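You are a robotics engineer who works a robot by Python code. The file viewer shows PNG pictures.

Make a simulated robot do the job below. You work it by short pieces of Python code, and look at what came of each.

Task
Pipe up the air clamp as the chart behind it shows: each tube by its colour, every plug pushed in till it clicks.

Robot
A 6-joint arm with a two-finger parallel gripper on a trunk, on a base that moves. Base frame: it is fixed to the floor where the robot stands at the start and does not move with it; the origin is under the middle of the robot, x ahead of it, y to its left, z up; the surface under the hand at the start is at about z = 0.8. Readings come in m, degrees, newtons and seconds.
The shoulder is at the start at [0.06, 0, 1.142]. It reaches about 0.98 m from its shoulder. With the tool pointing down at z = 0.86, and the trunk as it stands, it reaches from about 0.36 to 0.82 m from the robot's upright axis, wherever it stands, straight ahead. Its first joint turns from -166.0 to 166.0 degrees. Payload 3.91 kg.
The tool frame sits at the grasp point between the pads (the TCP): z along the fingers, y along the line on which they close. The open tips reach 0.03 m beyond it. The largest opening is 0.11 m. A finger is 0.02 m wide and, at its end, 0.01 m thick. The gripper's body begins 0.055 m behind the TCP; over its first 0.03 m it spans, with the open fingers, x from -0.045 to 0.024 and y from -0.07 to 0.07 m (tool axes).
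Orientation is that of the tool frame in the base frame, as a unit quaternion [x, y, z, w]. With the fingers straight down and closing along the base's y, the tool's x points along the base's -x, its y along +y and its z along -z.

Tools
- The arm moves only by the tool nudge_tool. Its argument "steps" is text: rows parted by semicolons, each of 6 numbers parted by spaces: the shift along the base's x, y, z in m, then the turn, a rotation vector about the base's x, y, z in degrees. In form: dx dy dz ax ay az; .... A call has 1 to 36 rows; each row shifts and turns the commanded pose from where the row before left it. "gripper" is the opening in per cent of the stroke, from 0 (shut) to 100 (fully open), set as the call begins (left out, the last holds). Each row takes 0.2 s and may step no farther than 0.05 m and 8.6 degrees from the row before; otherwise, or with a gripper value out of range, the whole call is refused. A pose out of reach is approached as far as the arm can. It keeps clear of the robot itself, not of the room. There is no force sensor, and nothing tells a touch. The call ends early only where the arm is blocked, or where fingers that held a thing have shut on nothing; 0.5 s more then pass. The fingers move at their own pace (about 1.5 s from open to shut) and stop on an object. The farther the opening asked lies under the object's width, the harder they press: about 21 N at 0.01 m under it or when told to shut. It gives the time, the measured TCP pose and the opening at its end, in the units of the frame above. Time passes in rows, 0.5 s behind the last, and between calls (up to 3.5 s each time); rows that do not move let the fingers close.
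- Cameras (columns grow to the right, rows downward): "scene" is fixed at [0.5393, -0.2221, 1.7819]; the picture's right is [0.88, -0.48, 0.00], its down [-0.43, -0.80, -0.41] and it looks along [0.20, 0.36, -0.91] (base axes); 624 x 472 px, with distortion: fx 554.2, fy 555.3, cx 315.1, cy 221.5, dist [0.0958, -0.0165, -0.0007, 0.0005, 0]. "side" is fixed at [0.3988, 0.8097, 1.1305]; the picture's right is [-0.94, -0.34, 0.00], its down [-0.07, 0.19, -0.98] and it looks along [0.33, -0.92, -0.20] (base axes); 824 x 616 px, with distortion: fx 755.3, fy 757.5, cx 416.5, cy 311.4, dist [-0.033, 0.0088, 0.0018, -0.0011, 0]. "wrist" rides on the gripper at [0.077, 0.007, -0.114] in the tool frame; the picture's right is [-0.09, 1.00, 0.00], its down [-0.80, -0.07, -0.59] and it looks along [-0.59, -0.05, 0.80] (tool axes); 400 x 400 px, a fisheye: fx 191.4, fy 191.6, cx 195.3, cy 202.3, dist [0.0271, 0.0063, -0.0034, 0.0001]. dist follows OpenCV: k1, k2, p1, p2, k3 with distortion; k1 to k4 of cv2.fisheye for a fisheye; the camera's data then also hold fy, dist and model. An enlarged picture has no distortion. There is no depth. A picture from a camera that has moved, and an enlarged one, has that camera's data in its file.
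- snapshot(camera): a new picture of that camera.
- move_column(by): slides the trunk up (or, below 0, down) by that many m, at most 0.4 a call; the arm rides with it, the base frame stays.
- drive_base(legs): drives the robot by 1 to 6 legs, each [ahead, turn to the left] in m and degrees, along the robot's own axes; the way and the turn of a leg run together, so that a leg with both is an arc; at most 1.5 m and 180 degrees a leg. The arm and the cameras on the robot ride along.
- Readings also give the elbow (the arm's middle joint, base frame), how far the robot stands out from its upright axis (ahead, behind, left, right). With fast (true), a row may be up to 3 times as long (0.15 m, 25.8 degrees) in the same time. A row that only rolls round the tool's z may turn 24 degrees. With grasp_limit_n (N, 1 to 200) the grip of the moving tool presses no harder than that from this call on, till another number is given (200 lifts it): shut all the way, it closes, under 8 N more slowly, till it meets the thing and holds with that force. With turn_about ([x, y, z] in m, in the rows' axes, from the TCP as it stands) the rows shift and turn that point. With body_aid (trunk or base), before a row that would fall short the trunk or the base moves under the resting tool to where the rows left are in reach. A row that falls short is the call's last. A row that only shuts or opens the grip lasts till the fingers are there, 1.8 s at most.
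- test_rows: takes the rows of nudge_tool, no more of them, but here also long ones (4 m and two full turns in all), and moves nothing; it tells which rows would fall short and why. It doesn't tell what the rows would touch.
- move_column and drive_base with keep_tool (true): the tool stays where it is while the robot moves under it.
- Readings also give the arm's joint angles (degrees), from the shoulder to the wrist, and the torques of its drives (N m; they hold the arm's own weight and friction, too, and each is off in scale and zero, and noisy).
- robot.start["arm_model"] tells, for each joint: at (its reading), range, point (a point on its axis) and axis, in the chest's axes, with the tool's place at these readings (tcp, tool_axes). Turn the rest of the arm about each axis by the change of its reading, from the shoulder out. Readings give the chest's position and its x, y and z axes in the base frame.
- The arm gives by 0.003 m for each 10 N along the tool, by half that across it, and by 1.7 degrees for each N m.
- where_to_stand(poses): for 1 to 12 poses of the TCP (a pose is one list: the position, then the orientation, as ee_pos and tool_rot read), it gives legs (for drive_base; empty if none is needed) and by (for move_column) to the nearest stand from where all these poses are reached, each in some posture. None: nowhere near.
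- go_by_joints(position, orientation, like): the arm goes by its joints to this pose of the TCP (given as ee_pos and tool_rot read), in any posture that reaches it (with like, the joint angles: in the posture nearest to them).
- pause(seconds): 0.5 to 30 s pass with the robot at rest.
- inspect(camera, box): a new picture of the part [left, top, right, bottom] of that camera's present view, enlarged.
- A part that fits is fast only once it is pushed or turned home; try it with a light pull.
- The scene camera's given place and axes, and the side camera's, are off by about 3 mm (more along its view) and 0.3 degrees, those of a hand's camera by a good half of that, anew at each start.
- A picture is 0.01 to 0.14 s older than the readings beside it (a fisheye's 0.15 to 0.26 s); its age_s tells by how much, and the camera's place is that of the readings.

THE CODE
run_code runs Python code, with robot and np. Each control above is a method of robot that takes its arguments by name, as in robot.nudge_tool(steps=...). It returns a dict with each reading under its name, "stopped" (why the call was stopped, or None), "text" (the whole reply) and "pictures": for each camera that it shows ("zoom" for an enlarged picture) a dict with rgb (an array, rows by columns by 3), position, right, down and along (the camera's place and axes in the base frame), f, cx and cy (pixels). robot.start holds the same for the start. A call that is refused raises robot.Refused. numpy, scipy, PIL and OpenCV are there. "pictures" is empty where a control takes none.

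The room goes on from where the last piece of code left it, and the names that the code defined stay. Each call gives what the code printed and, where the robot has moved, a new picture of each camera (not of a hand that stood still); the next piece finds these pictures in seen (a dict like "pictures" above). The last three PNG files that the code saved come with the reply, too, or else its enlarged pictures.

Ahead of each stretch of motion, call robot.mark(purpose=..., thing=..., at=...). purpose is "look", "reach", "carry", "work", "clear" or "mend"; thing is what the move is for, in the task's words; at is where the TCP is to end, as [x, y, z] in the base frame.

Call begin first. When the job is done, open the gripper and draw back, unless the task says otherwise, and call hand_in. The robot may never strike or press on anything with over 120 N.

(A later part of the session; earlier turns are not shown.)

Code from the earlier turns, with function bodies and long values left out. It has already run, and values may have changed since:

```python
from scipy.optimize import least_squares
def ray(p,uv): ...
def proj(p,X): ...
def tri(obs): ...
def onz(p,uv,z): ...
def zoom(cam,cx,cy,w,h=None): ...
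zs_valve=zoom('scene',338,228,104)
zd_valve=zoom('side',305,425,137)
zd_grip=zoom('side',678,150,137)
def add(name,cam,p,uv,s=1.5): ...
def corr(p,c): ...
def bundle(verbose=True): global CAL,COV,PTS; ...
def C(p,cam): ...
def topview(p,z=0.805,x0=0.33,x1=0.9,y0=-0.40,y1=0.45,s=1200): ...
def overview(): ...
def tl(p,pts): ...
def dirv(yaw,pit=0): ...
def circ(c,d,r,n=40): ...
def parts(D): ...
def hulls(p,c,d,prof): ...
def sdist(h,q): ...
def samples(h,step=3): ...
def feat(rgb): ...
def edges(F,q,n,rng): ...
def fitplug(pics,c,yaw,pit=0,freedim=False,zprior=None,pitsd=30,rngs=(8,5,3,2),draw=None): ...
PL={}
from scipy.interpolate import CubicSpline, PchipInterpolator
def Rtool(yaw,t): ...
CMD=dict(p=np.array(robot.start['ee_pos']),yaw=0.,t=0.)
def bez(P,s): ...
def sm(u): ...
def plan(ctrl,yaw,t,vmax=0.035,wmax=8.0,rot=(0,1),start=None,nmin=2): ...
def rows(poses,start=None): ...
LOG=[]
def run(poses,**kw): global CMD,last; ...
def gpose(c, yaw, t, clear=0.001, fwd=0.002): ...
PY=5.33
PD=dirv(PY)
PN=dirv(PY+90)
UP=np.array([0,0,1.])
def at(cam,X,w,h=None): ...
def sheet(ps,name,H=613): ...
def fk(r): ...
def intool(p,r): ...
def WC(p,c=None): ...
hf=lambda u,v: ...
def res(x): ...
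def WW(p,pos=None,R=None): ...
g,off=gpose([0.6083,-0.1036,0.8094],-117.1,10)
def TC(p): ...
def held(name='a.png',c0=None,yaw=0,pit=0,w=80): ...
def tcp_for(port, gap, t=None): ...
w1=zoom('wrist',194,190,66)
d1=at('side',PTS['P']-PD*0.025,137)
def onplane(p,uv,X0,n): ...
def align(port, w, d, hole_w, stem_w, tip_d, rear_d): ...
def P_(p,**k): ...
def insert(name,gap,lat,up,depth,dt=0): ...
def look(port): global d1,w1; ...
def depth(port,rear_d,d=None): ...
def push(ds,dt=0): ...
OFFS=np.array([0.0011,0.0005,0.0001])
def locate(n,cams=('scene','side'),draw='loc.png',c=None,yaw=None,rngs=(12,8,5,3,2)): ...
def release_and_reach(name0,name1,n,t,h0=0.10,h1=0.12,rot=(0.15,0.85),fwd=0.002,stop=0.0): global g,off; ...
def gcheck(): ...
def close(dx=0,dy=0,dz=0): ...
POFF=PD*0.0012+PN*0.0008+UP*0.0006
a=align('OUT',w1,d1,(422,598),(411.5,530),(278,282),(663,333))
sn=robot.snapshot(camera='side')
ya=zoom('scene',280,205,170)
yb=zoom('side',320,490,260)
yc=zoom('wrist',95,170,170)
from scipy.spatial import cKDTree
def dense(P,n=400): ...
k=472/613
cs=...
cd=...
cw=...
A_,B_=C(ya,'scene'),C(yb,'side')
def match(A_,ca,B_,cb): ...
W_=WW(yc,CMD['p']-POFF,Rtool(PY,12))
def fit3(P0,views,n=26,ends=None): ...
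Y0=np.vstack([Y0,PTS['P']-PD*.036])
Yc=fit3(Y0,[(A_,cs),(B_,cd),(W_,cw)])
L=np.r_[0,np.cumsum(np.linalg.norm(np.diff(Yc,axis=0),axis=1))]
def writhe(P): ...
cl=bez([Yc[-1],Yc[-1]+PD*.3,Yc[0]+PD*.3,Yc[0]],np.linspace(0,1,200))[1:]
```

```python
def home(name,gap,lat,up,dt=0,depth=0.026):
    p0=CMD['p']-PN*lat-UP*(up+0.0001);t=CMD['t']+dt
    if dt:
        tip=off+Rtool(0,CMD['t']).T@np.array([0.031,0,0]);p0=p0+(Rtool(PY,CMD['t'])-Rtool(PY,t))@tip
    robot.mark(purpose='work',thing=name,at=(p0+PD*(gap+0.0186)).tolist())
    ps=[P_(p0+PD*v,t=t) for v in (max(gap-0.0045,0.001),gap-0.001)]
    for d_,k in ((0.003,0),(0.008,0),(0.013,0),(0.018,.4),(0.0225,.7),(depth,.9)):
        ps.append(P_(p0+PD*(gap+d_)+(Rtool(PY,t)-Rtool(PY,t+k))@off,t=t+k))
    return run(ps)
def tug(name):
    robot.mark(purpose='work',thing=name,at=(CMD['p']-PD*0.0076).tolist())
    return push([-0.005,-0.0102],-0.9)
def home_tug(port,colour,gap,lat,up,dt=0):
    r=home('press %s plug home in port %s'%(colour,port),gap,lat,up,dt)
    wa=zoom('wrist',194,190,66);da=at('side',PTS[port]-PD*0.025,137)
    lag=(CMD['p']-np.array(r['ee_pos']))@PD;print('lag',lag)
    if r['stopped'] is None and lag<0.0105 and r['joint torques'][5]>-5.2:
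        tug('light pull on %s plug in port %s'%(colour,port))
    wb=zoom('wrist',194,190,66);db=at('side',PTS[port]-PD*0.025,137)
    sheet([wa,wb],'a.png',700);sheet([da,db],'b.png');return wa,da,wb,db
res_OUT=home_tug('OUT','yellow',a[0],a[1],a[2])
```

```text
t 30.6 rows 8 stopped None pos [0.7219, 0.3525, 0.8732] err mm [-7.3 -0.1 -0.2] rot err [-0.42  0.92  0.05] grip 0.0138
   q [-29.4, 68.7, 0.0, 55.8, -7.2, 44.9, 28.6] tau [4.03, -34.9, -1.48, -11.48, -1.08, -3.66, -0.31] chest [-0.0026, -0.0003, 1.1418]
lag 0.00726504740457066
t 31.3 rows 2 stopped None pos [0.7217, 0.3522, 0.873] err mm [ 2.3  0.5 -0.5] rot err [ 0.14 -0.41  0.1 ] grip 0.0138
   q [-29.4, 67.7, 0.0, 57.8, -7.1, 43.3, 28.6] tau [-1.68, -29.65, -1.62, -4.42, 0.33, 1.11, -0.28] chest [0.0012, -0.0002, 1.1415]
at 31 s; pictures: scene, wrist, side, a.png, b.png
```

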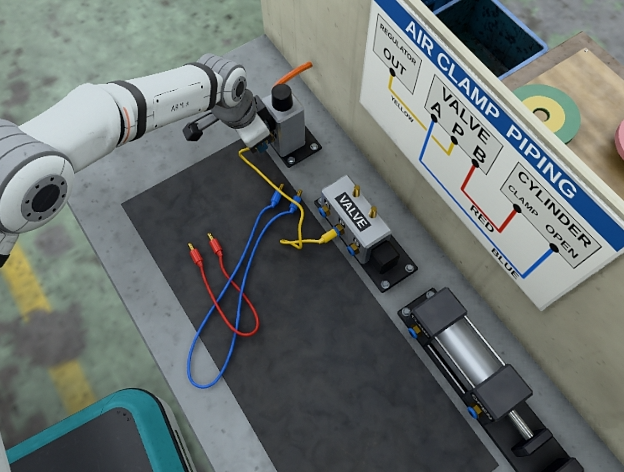

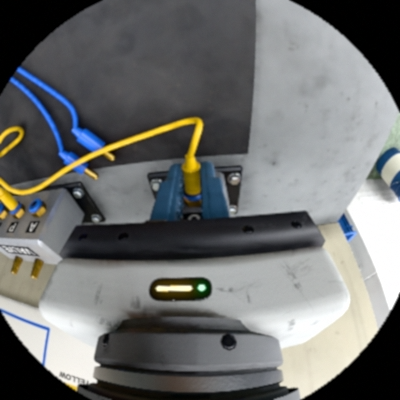

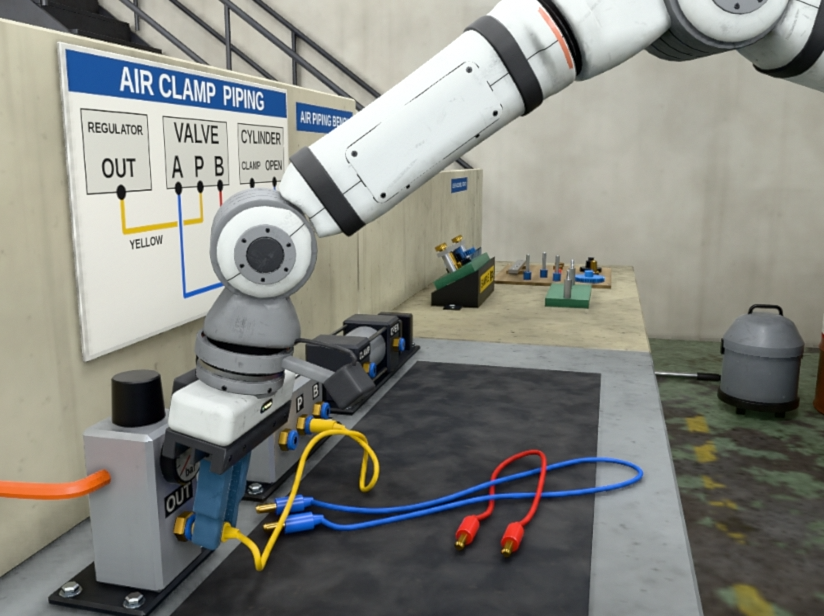

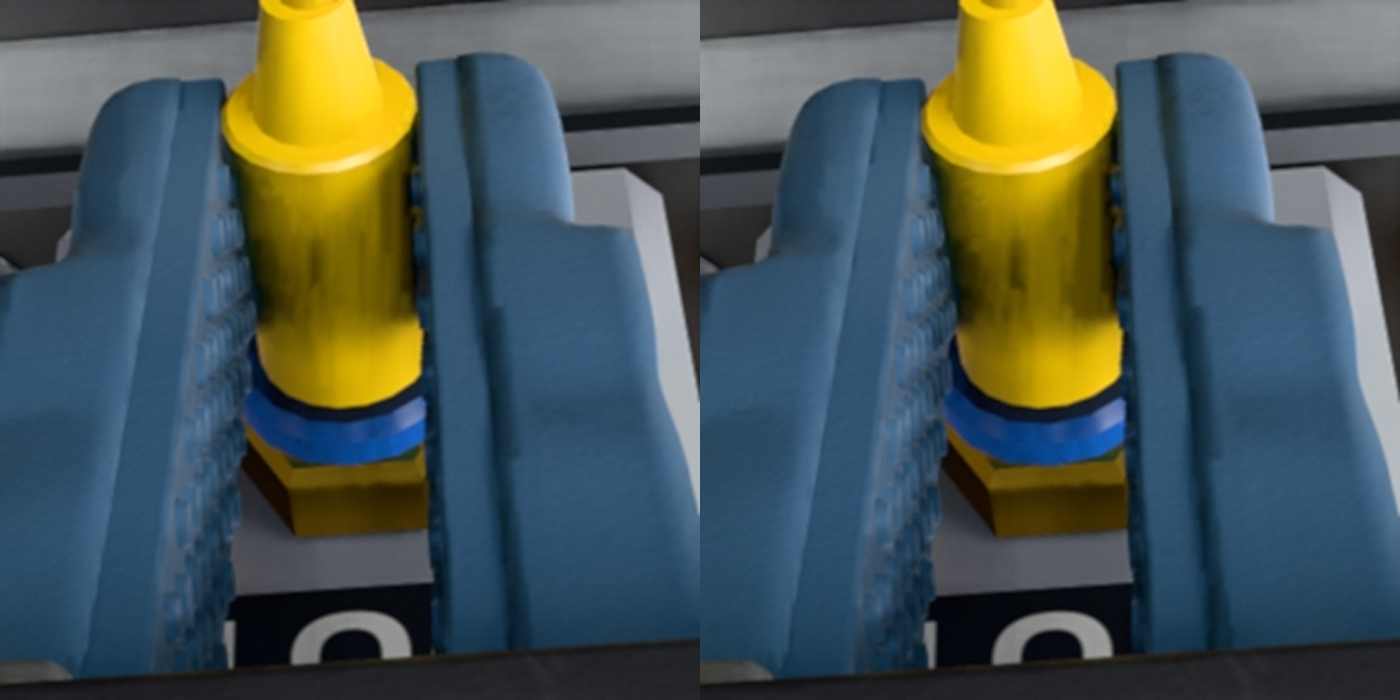

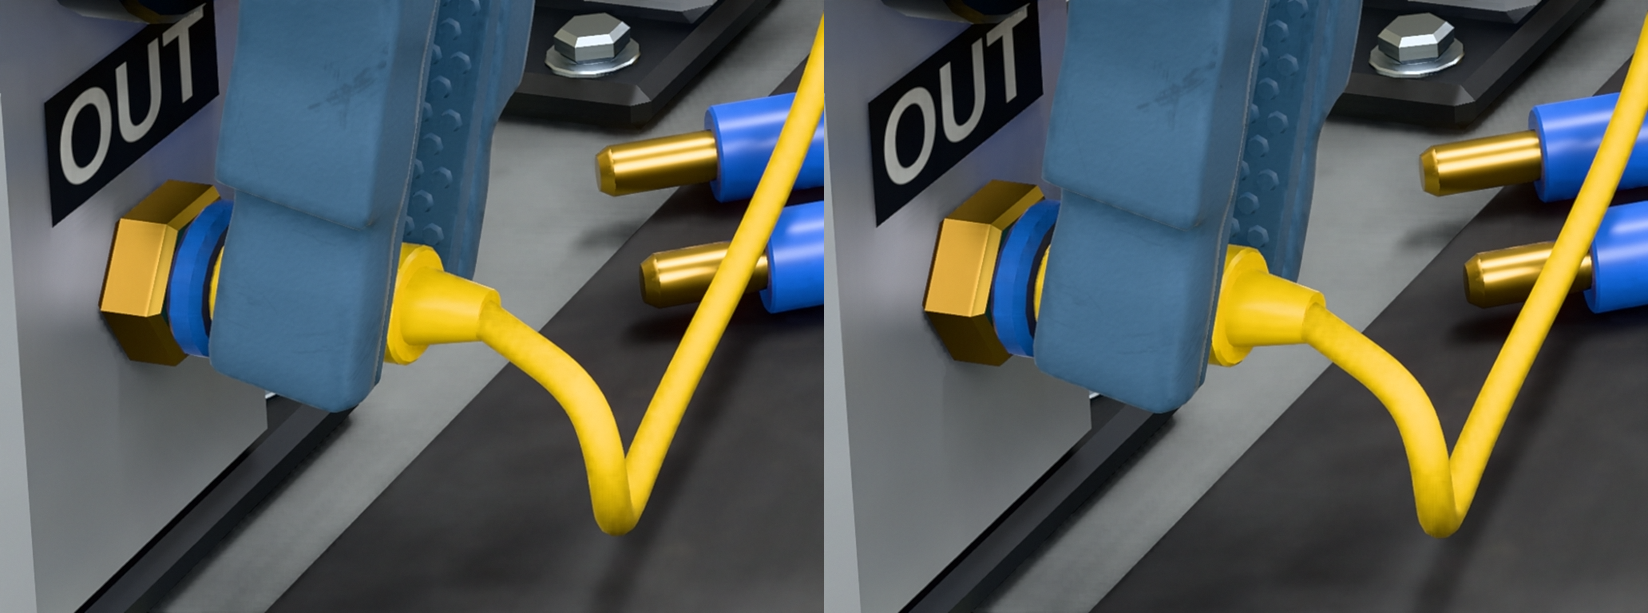

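```python
robot.mark(purpose='clear',thing='yellow plug in regulator port OUT',at=CMD['p'].tolist())
run([dict(CMD)],gripper=30)
ya=zoom('scene',280,205,170);yb=zoom('side',320,490,260);yc=zoom('wrist',95,170,170)
sheet([ya,yb],'a.png');sheet([yc],'b.png',700)
import importlib,shutil,os
print([m for m in('numba','mujoco','torch','jax','matplotlib') if importlib.util.find_spec(m)],shutil.which('gcc'),os.cpu_count())
```

```text
t 32.1 rows 1 stopped None pos [0.7192, 0.3519, 0.8726] err mm [-0.2  0.2 -0.9] rot err [-0.11 -0.19  0.19] grip 0.0327
   q [-29.5, 67.7, 0.0, 57.8, -7.4, 43.8, 28.9] tau [-1.15, -30.3, -1.58, -6.21, 0.06, 0.11, -0.29] chest [0.0005, 0.0002, 1.1409]
['mujoco'] None 2
at 32 s; pictures: scene, wrist, side, a.png, b.png
```

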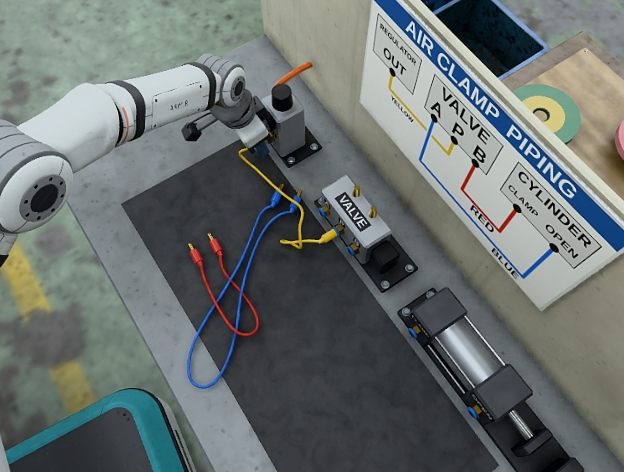

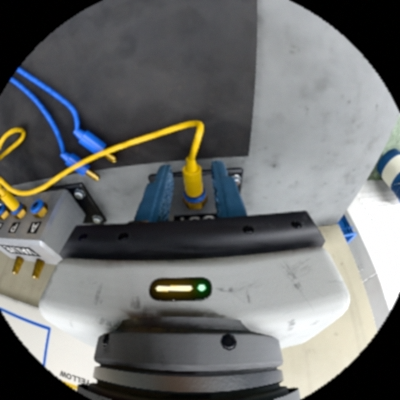

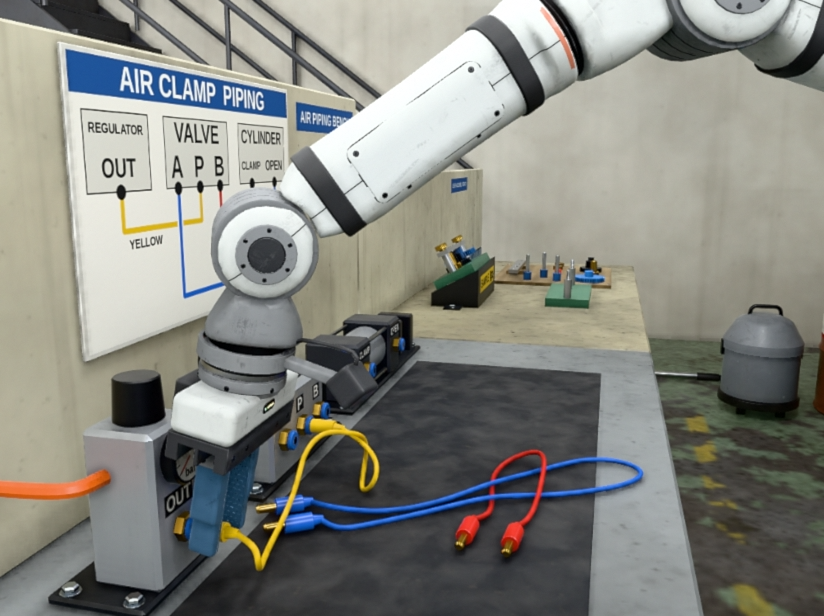

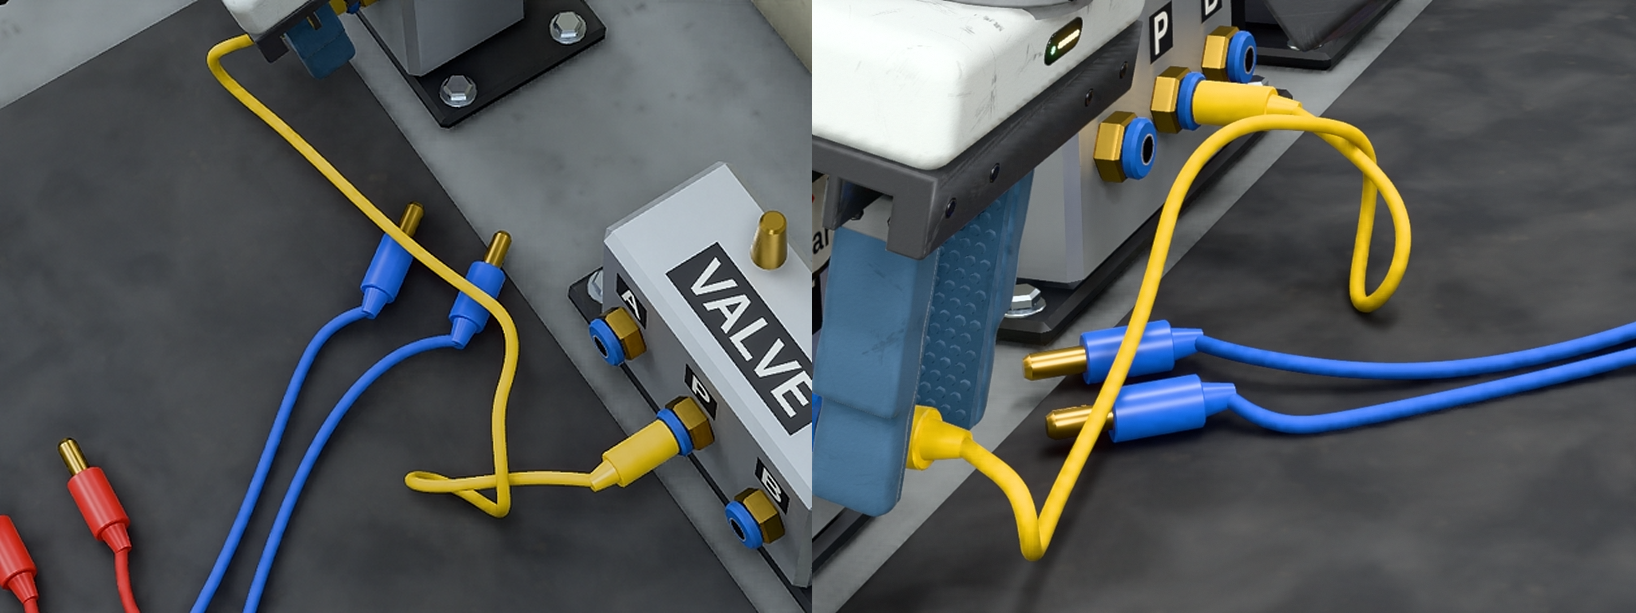

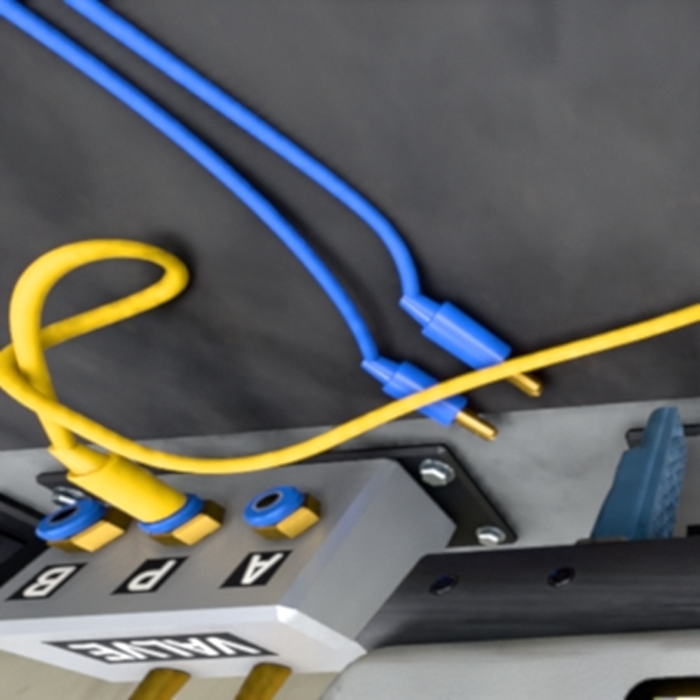

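```python
def reach(name1,n,t,h0=0.10,h1=0.12,rot=(0.15,0.85),fwd=0.002,stop=0.0):
    global off,g
    g,off=gpose(PL[n][:3]/1000+OFFS,PL[n][3],t,fwd=fwd)
    back=-Rtool(CMD['yaw'],CMD['t'])[:,2]
    robot.mark(purpose='reach',thing=name1,at=g.tolist())
    return run(plan([CMD['p']+back*h0*.6,CMD['p']+back*h0,g+UP*h1,g+UP*h1*.6,g+UP*stop],PL[n][3],t,wmax=8.4,rot=rot))
x,e=locate('R1');assert e<0.4 and np.abs(x[:3]-PL['R1'][:3]).max()<2;PL['R1']=x
OFFS=np.array([0.0011,0.0008,-0.0003])
reach('red tube, first plug','R1',10,h0=0.11,rot=(0.15,0.88))
x=gcheck()
```

```text
R1 [521.03 209.28 809.6   91.45  -0.04] 0.25 was [521.06 209.44 809.69  91.35  -0.33]
t 36.8 rows 22 stopped None pos [0.5222, 0.2028, 0.8349] err mm [-0.1 -0.9  0.7] rot err [ 0.06  0.04 -0.06] grip 0.0327
   q [-19.9, 49.8, 0.0, 110.0, 30.0, 19.4, -99.7] tau [-1.49, -23.31, -1.43, -2.44, 0.13, 0.24, -0.24] chest [0.0006, 0.0002, 1.1409]
plug in hand frame [  7.08   0.13 -26.54  -0.03] 0.28 wanted [  6.4157   0.     -24.8675]
at 37 s; pictures: scene, wrist, side, loc.png, a.png, b.png
```

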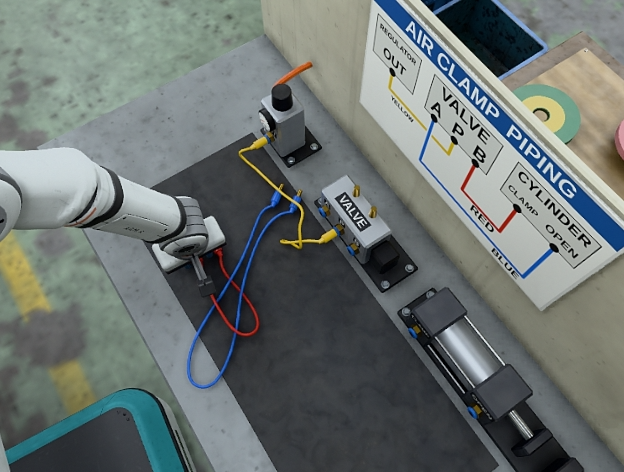

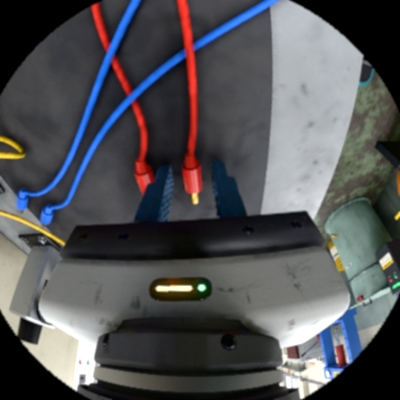

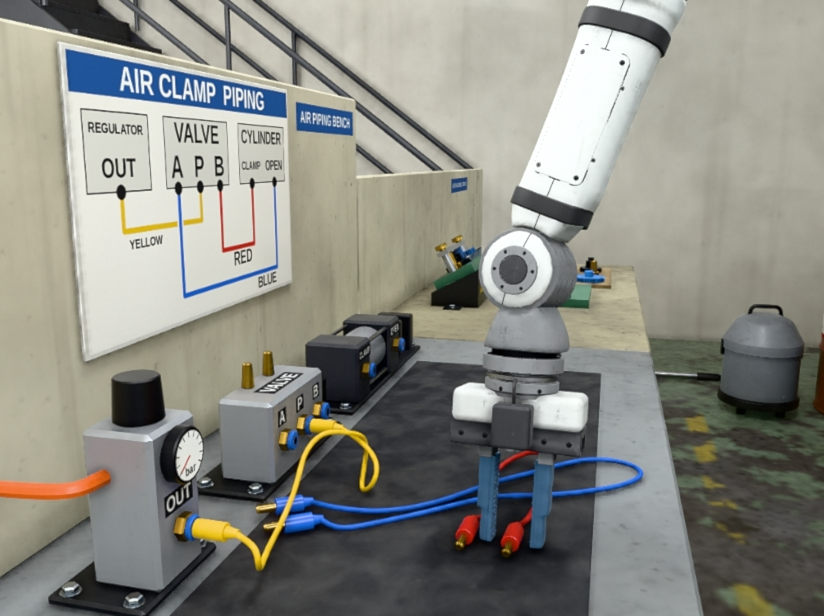

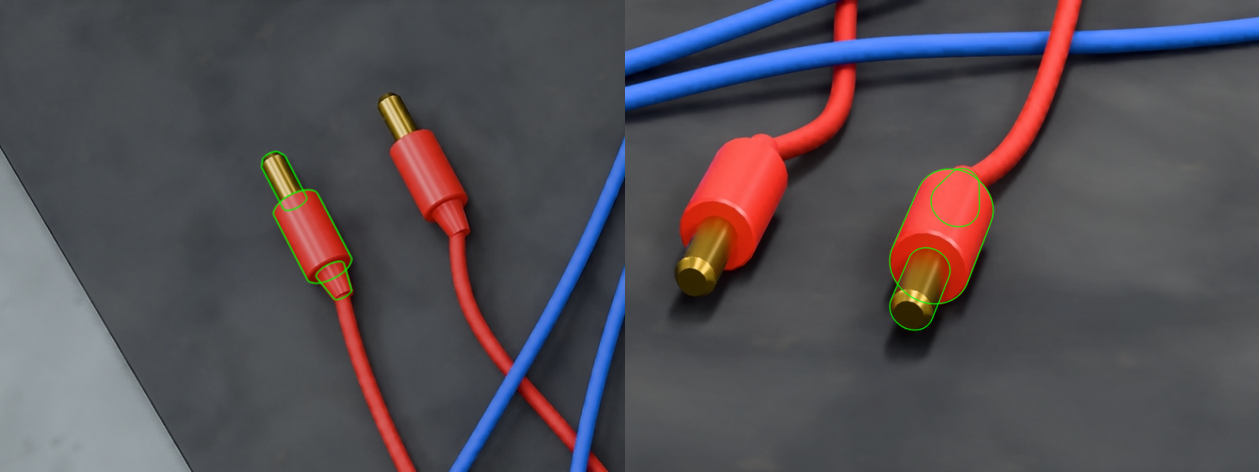

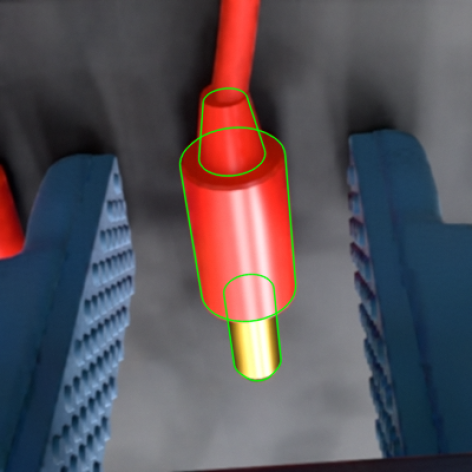

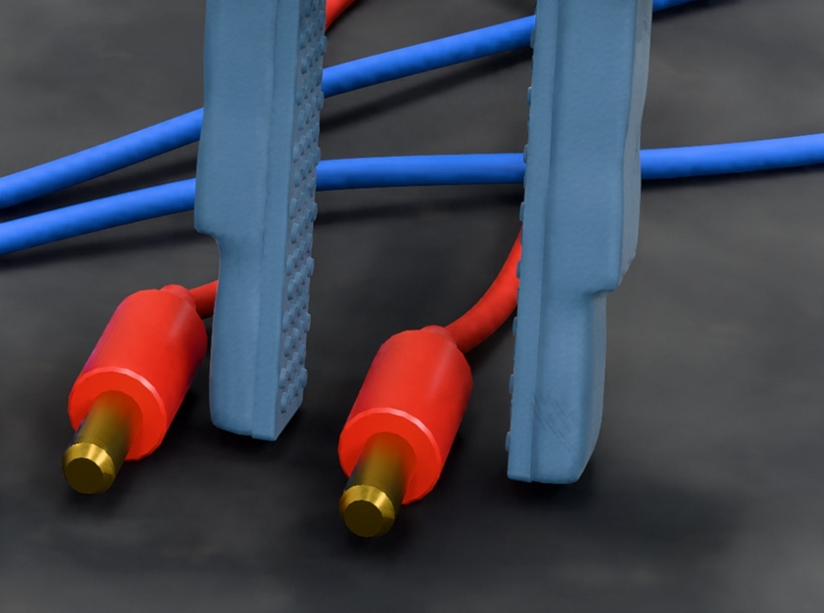

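```python
close()
POFF=PD*0.0008+PN*0.0008+UP*0.0008
pre=tcp_for('CLAMP',0.006)+POFF
robot.mark(purpose='carry',thing='red plug to cylinder port CLAMP',at=pre.tolist())
run(plan([[0.522,0.19,0.98],[0.55,0.0,1.10],pre-PD*0.09+UP*0.03,pre],PY,10,vmax=0.032,wmax=8.4,rot=(0.2,0.9)))
look('CLAMP');ov=overview()
```

```text
t 37.8 rows 1 stopped None pos [0.5209, 0.2048, 0.8347] err mm [-1.4  1.1  0.5] rot err [ 0.06  0.04 -0.06] grip 0.0139
   q [-20.0, 49.8, 0.0, 110.1, 30.1, 19.4, -99.8] tau [-1.05, -23.26, -1.49, -2.49, 0.18, 0.26, -0.27] chest [0.0005, 0.0001, 1.1409]
t 43.1 rows 25 stopped None pos [0.7425, -0.114, 0.876] err mm [ 0.3 -0.6  1.9] rot err [ 0.11  0.01 -0.03] grip 0.0139
   q [10.2, 60.0, 0.0, 74.3, 4.5, 36.1, -18.9] tau [-1.3, -29.15, -1.6, -5.03, 0.05, -0.13, -0.27] chest [0.0006, 0.0001, 1.1409]
at 43 s; pictures: scene, wrist, side, a.png, b.png, top.png
```

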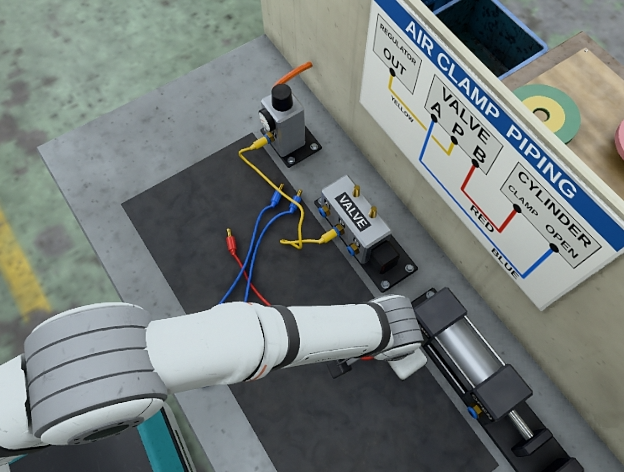

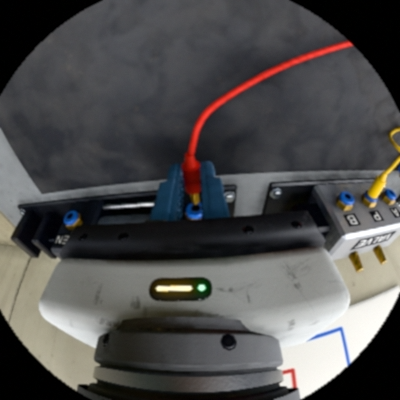

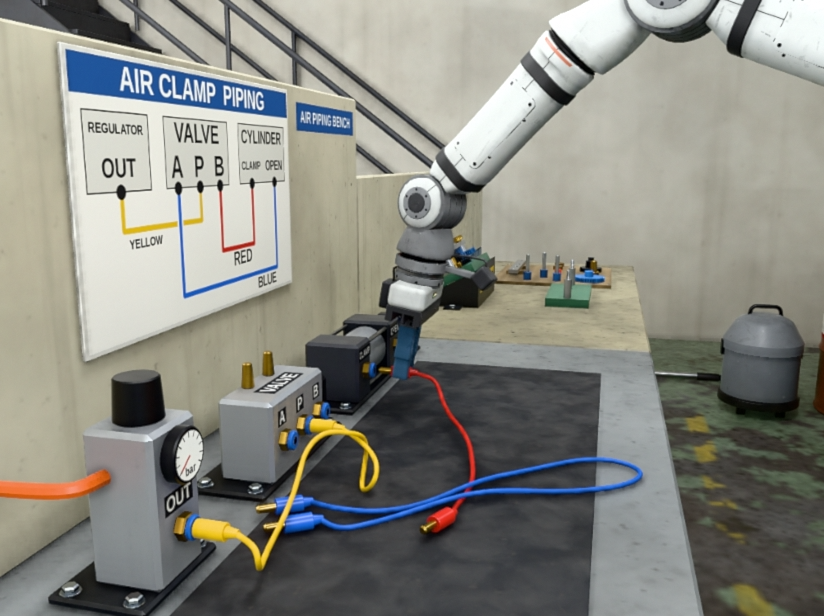

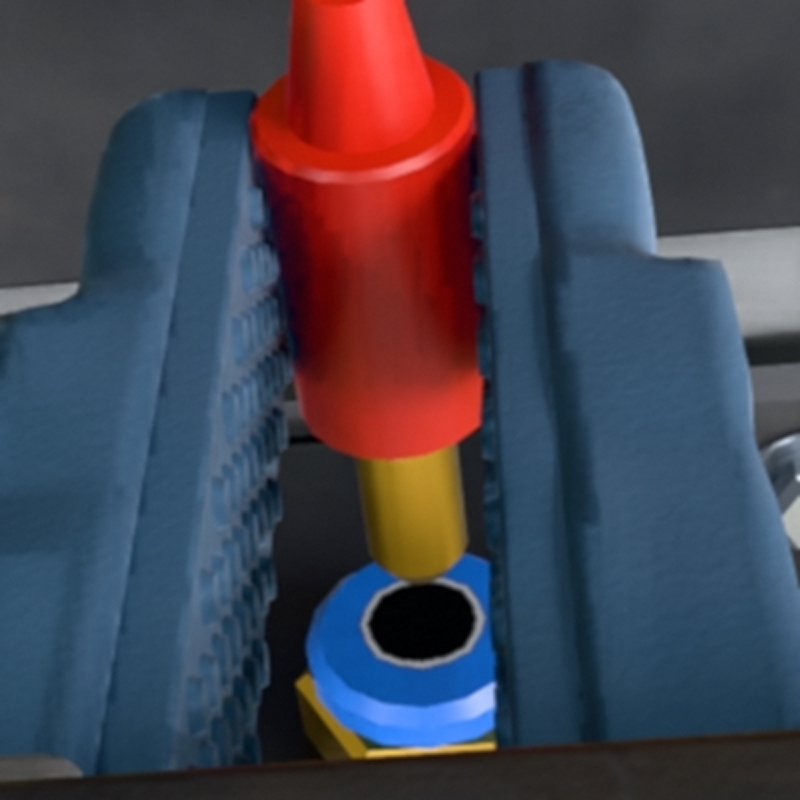

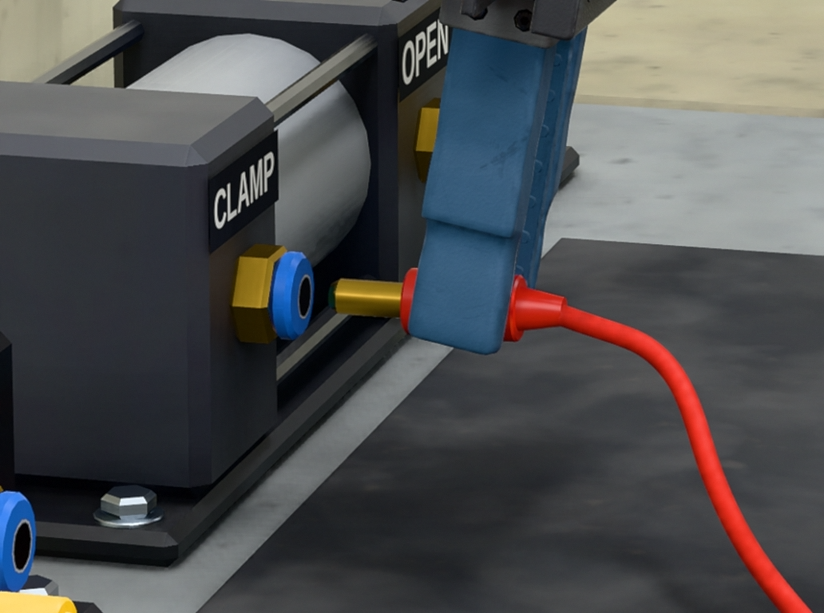

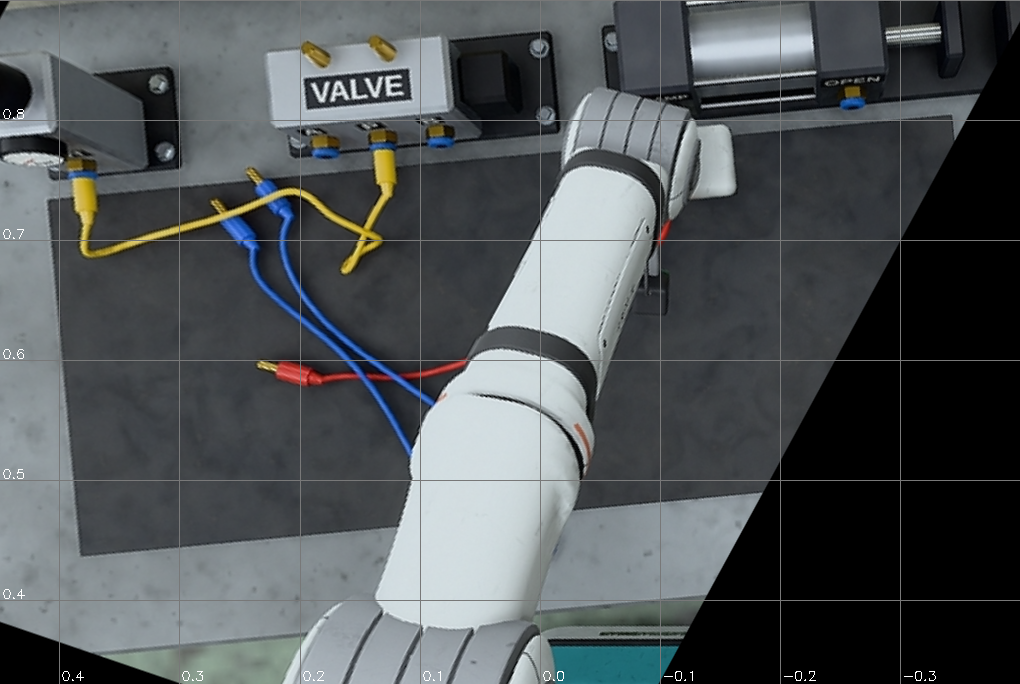

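```python
a=align('CLAMP',w1,d1,(423,621),(417,530),(331,295.5),(563,311))
```

```text
gap 6.46 left 0.52 up 0.98 pitch -0.50 len 54.2 stem [ 34.0888   0.1721 -24.8675] hole [ 46.1049  -0.3488 -25.8453] hole px [[304.4629 296.9929]]
at 43 s; pictures: al.png
```

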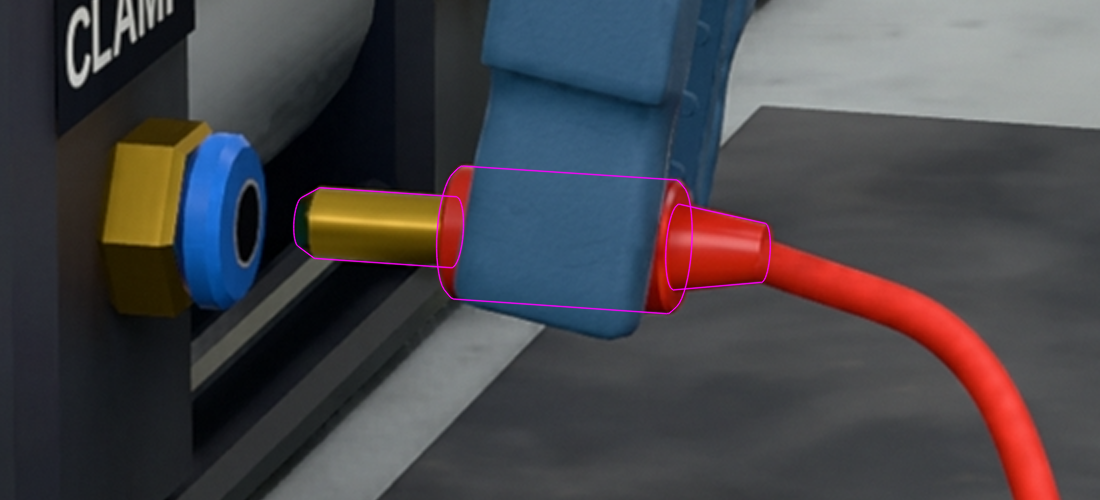

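```python
res_CL=home_tug('CLAMP','red',0.0066,0.0005,0.0009,dt=0.3)
ov=overview()
```

```text
t 45.0 rows 8 stopped None pos [0.7663, -0.1109, 0.8743] err mm [-7.9  0.   1.5] rot err [ 0.02  0.98 -0.14] grip 0.0135
   q [9.7, 63.7, 0.0, 66.6, 4.4, 40.1, -18.1] tau [-4.04, -33.04, -1.61, -12.13, 0.83, -4.0, -0.33] chest [-0.0003, 0.0005, 1.1416]
lag 0.00783848211818924
t 45.8 rows 2 stopped None pos [0.766, -0.1108, 0.8741] err mm [1.6 1.  1.2] rot err [ 0.1  -0.26  0.09] grip 0.0135
   q [9.7, 63.0, 0.0, 68.0, 4.3, 38.9, -18.1] tau [0.99, -27.66, -1.44, -3.67, -0.17, 1.21, -0.31] chest [0.0002, -0.0008, 1.1416]
at 46 s; pictures: scene, wrist, side, a.png, b.png, top.png
```

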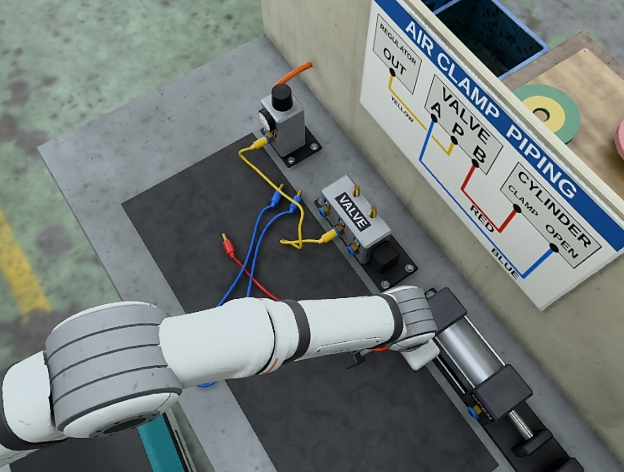

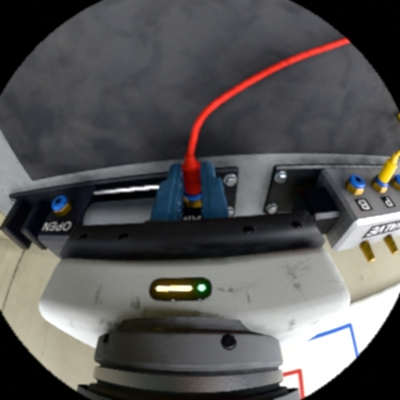

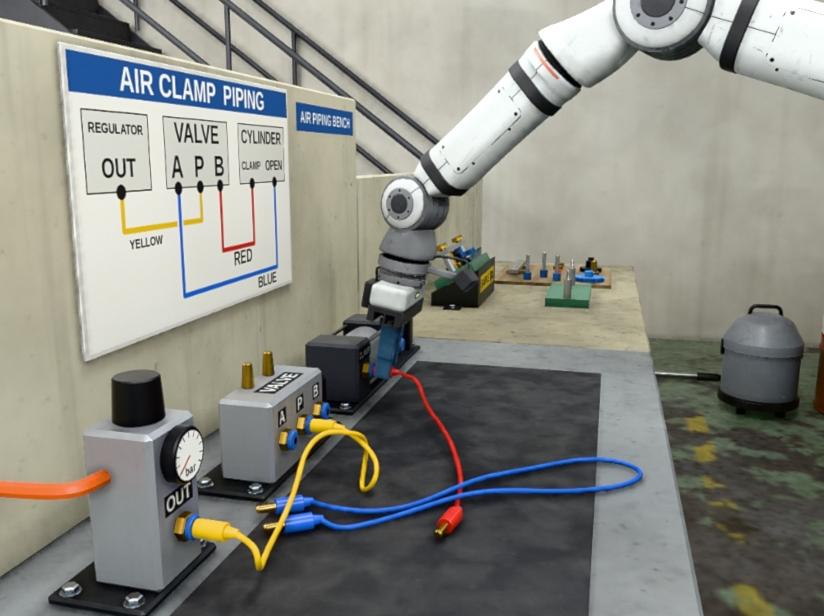

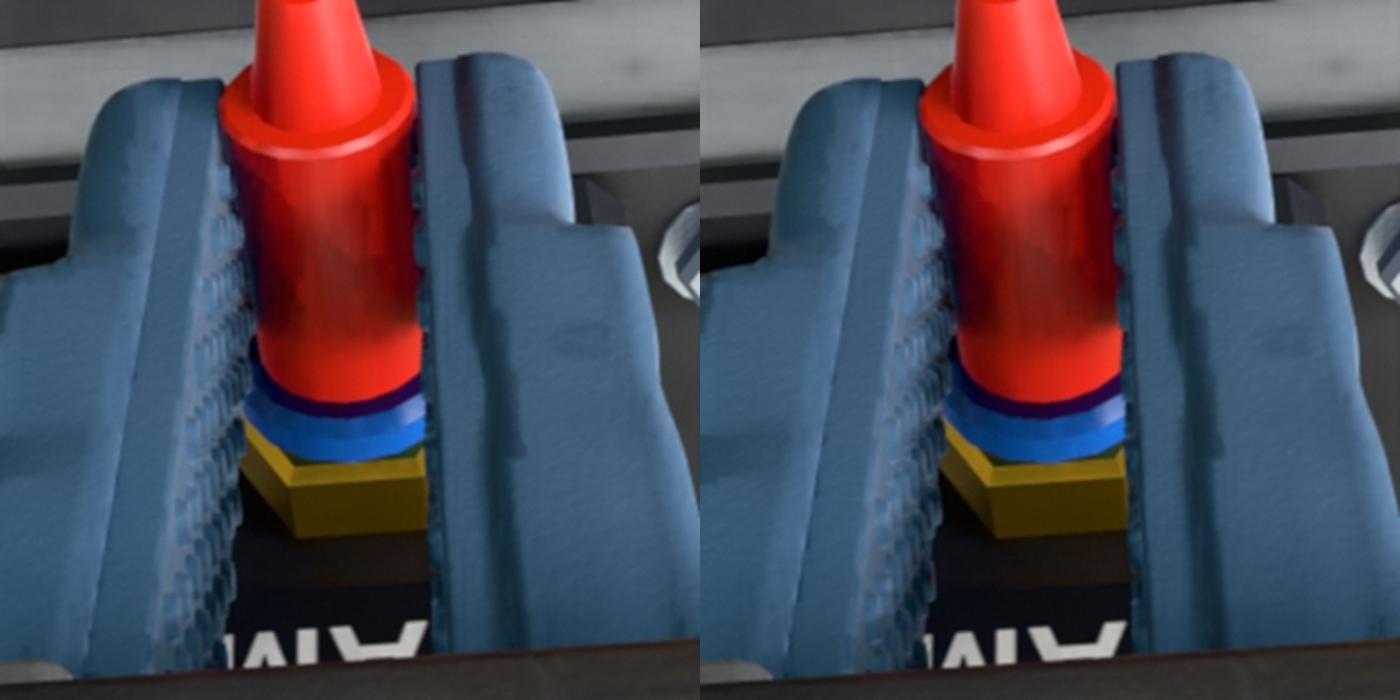

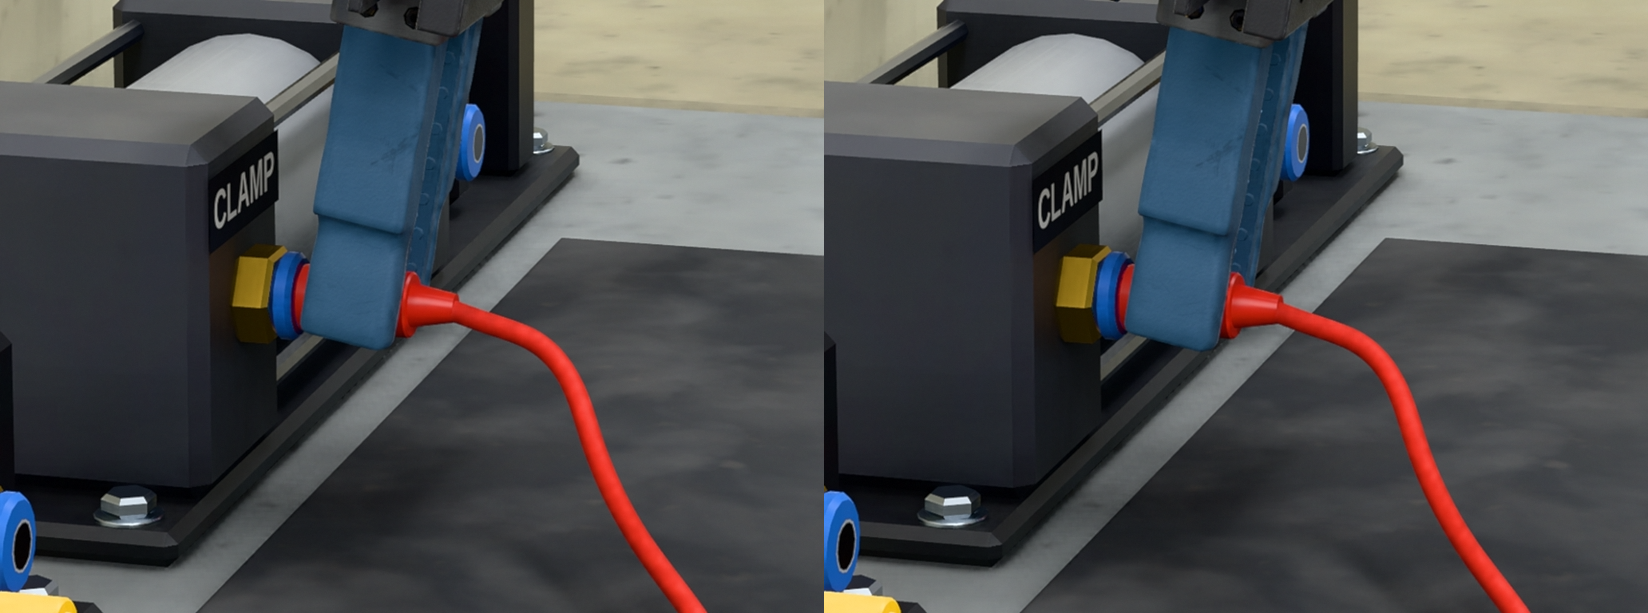

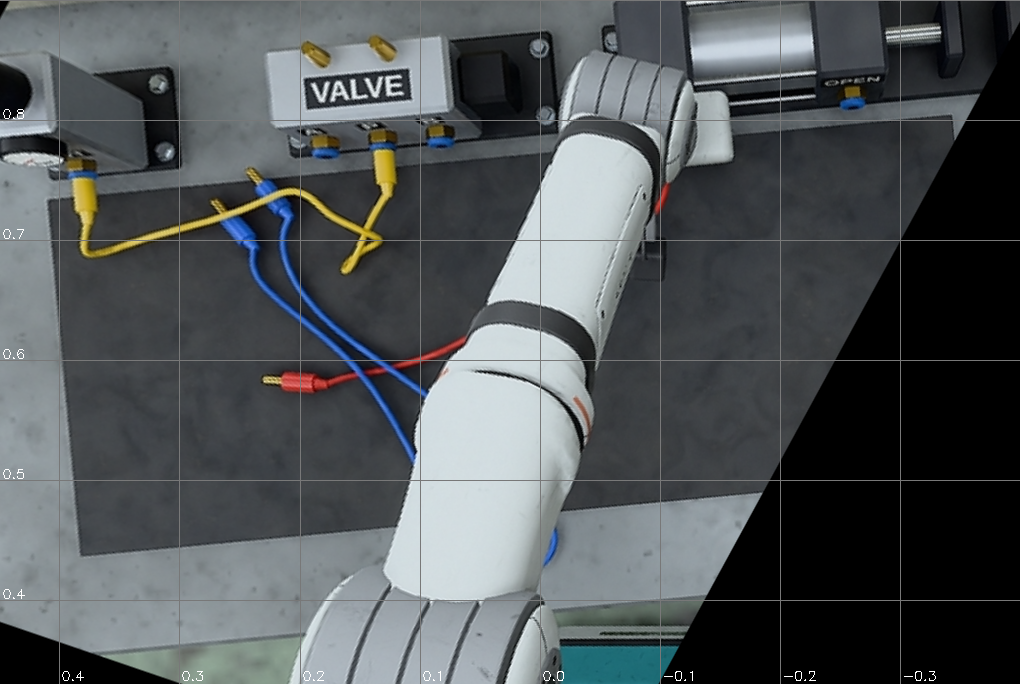

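```python
cs2=dense(np.array([(248,42),(222,47),(212,62),(222,82),(280,130),(340,184),(400,238),(455,280),(495,307),(511,340),(504,390),(498,430),(501,470),(504,503),(497,512),(465,495),(430,486),(410,482),(425,475),(460,481),(510,477),(560,479),(594,483)])*k)
cd2=dense(np.array([(969,446),(1000,465),(1022,500),(1028,540),(1035,554),(1052,510),(1085,445),(1115,385),(1140,315),(1160,235),(1180,185),(1215,143),(1270,122),(1325,124),(1360,138),(1369,170),(1360,240),(1357,290),(1368,304),(1392,280),(1404,235),(1391,190),(1360,158),(1330,132),(1298,107)])-[812,0])
cw2=dense(np.array([(700,315),(600,345),(510,368),(420,399),(340,436),(270,458),(200,465),(140,453),(80,430),(30,400),(5,370),(25,345),(85,324),(150,299),(180,274),(150,252),(90,250),(45,272),(22,315),(35,385),(66,448)])*400/700)
W2=WW(yc,LOG[-6][0]['p']-PD*0.0005,Rtool(PY,12));print(LOG[-6][0])
Yc2=fit3(np.vstack([PTS['OUT']-PD*.036,(Yc+np.outer(np.clip(1-L/0.26,0,1),PD*0.024))[28:-10:28],Yc[-1]]),[(C(ya,'scene'),cs2),(C(yb,'side'),cd2),(W2,cw2)]);L2=np.r_[0,np.cumsum(np.linalg.norm(np.diff(Yc2,axis=0),axis=1))]
for s_ in np.arange(0,L2[-1],0.02): print(round(s_,2),np.array([np.interp(s_,L2,Yc2[:,k_]) for k_ in range(3)]))
zv=C(zd_valve,'side')
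for nm,X in [('top fl',onz(zv,(197,175),0.894)),('top fl scene',onz(C(ya,'scene'),np.array((609,229))*k,0.894)),('top bl scene',onz(C(ya,'scene'),np.array((721,163))*k,0.894)),('top fr',onz(C(zs_valve,'scene'),(482,342),0.894))]:
    d=X-PTS['A'];print(nm,X,round(d@PD,4),round(d@PN,4))
# rail underside from the first side picture of the gripper
zg=C(zd_grip,'side');p0=np.array([0.4141,-0.2045,1.119])
for nm,uv,y in [('rail near l',(284,154),.073),('rail near r',(529,154),.073),('rail far r',(522,178),-.073),('box',(186,146),.02),('box low',(203,160),0.),('tip',(375,591),.06)]:
    print(nm,onplane(zg,uv,p0+[0,y,0],np.array([0,1.,0]))-p0)
```

```text
{'p': array([0.7194, 0.3517, 0.8735]), 'yaw': np.float64(5.329999999999998), 't': np.float64(12.0)}
260.92964176416547
0.0 [0.7059 0.3494 0.8475]
0.02 [0.6886 0.3559 0.8432]
0.04 [0.6844 0.3552 0.8253]
0.06 [0.6892 0.3368 0.8304]
0.08 [0.696  0.3184 0.8291]
0.1 [0.7033 0.3007 0.8231]
0.12 [0.709  0.2818 0.8217]
0.14 [0.7127 0.2628 0.8265]
0.16 [0.718  0.2439 0.83  ]
0.18 [0.7254 0.2254 0.8298]
0.2 [0.7303 0.2083 0.8386]
0.22 [0.7311 0.1925 0.8508]
0.24 [0.7285 0.1747 0.859 ]
0.26 [0.718  0.1582 0.8624]
0.28 [0.7059 0.1429 0.8586]
0.3 [0.6997 0.1268 0.8488]
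0.32 [0.6953 0.1273 0.8321]
0.34 [0.6973 0.1309 0.8137]
0.36 [0.694  0.142  0.8019]
0.38 [0.6815 0.156  0.8052]
0.4 [0.6721 0.1565 0.8223]
0.42 [0.6782 0.1467 0.837 ]
0.44 [0.6927 0.1343 0.8428]
0.46 [0.7095 0.1245 0.8473]
0.48 [0.7257 0.1129 0.8484]
top fl [0.7751 0.1831 0.894 ] 0.0177 0.022
top fl scene [0.7756 0.1822 0.894 ] 0.0181 0.021
top bl scene [0.8271 0.1866 0.894 ] 0.0698 0.0206
top fr [0.7879 0.0495 0.894 ] 0.018 -0.1122
rail near l [0.0225 0.073  0.0544]
rail near r [-0.0224  0.073   0.054 ]
rail far r [-0.0225 -0.073   0.0553]
box [0.0442 0.02   0.0586]
box low [0.0418 0.     0.0567]
tip [ 0.0001  0.06   -0.0302]
at 46 s; pictures: none, as the robot has not moved
```

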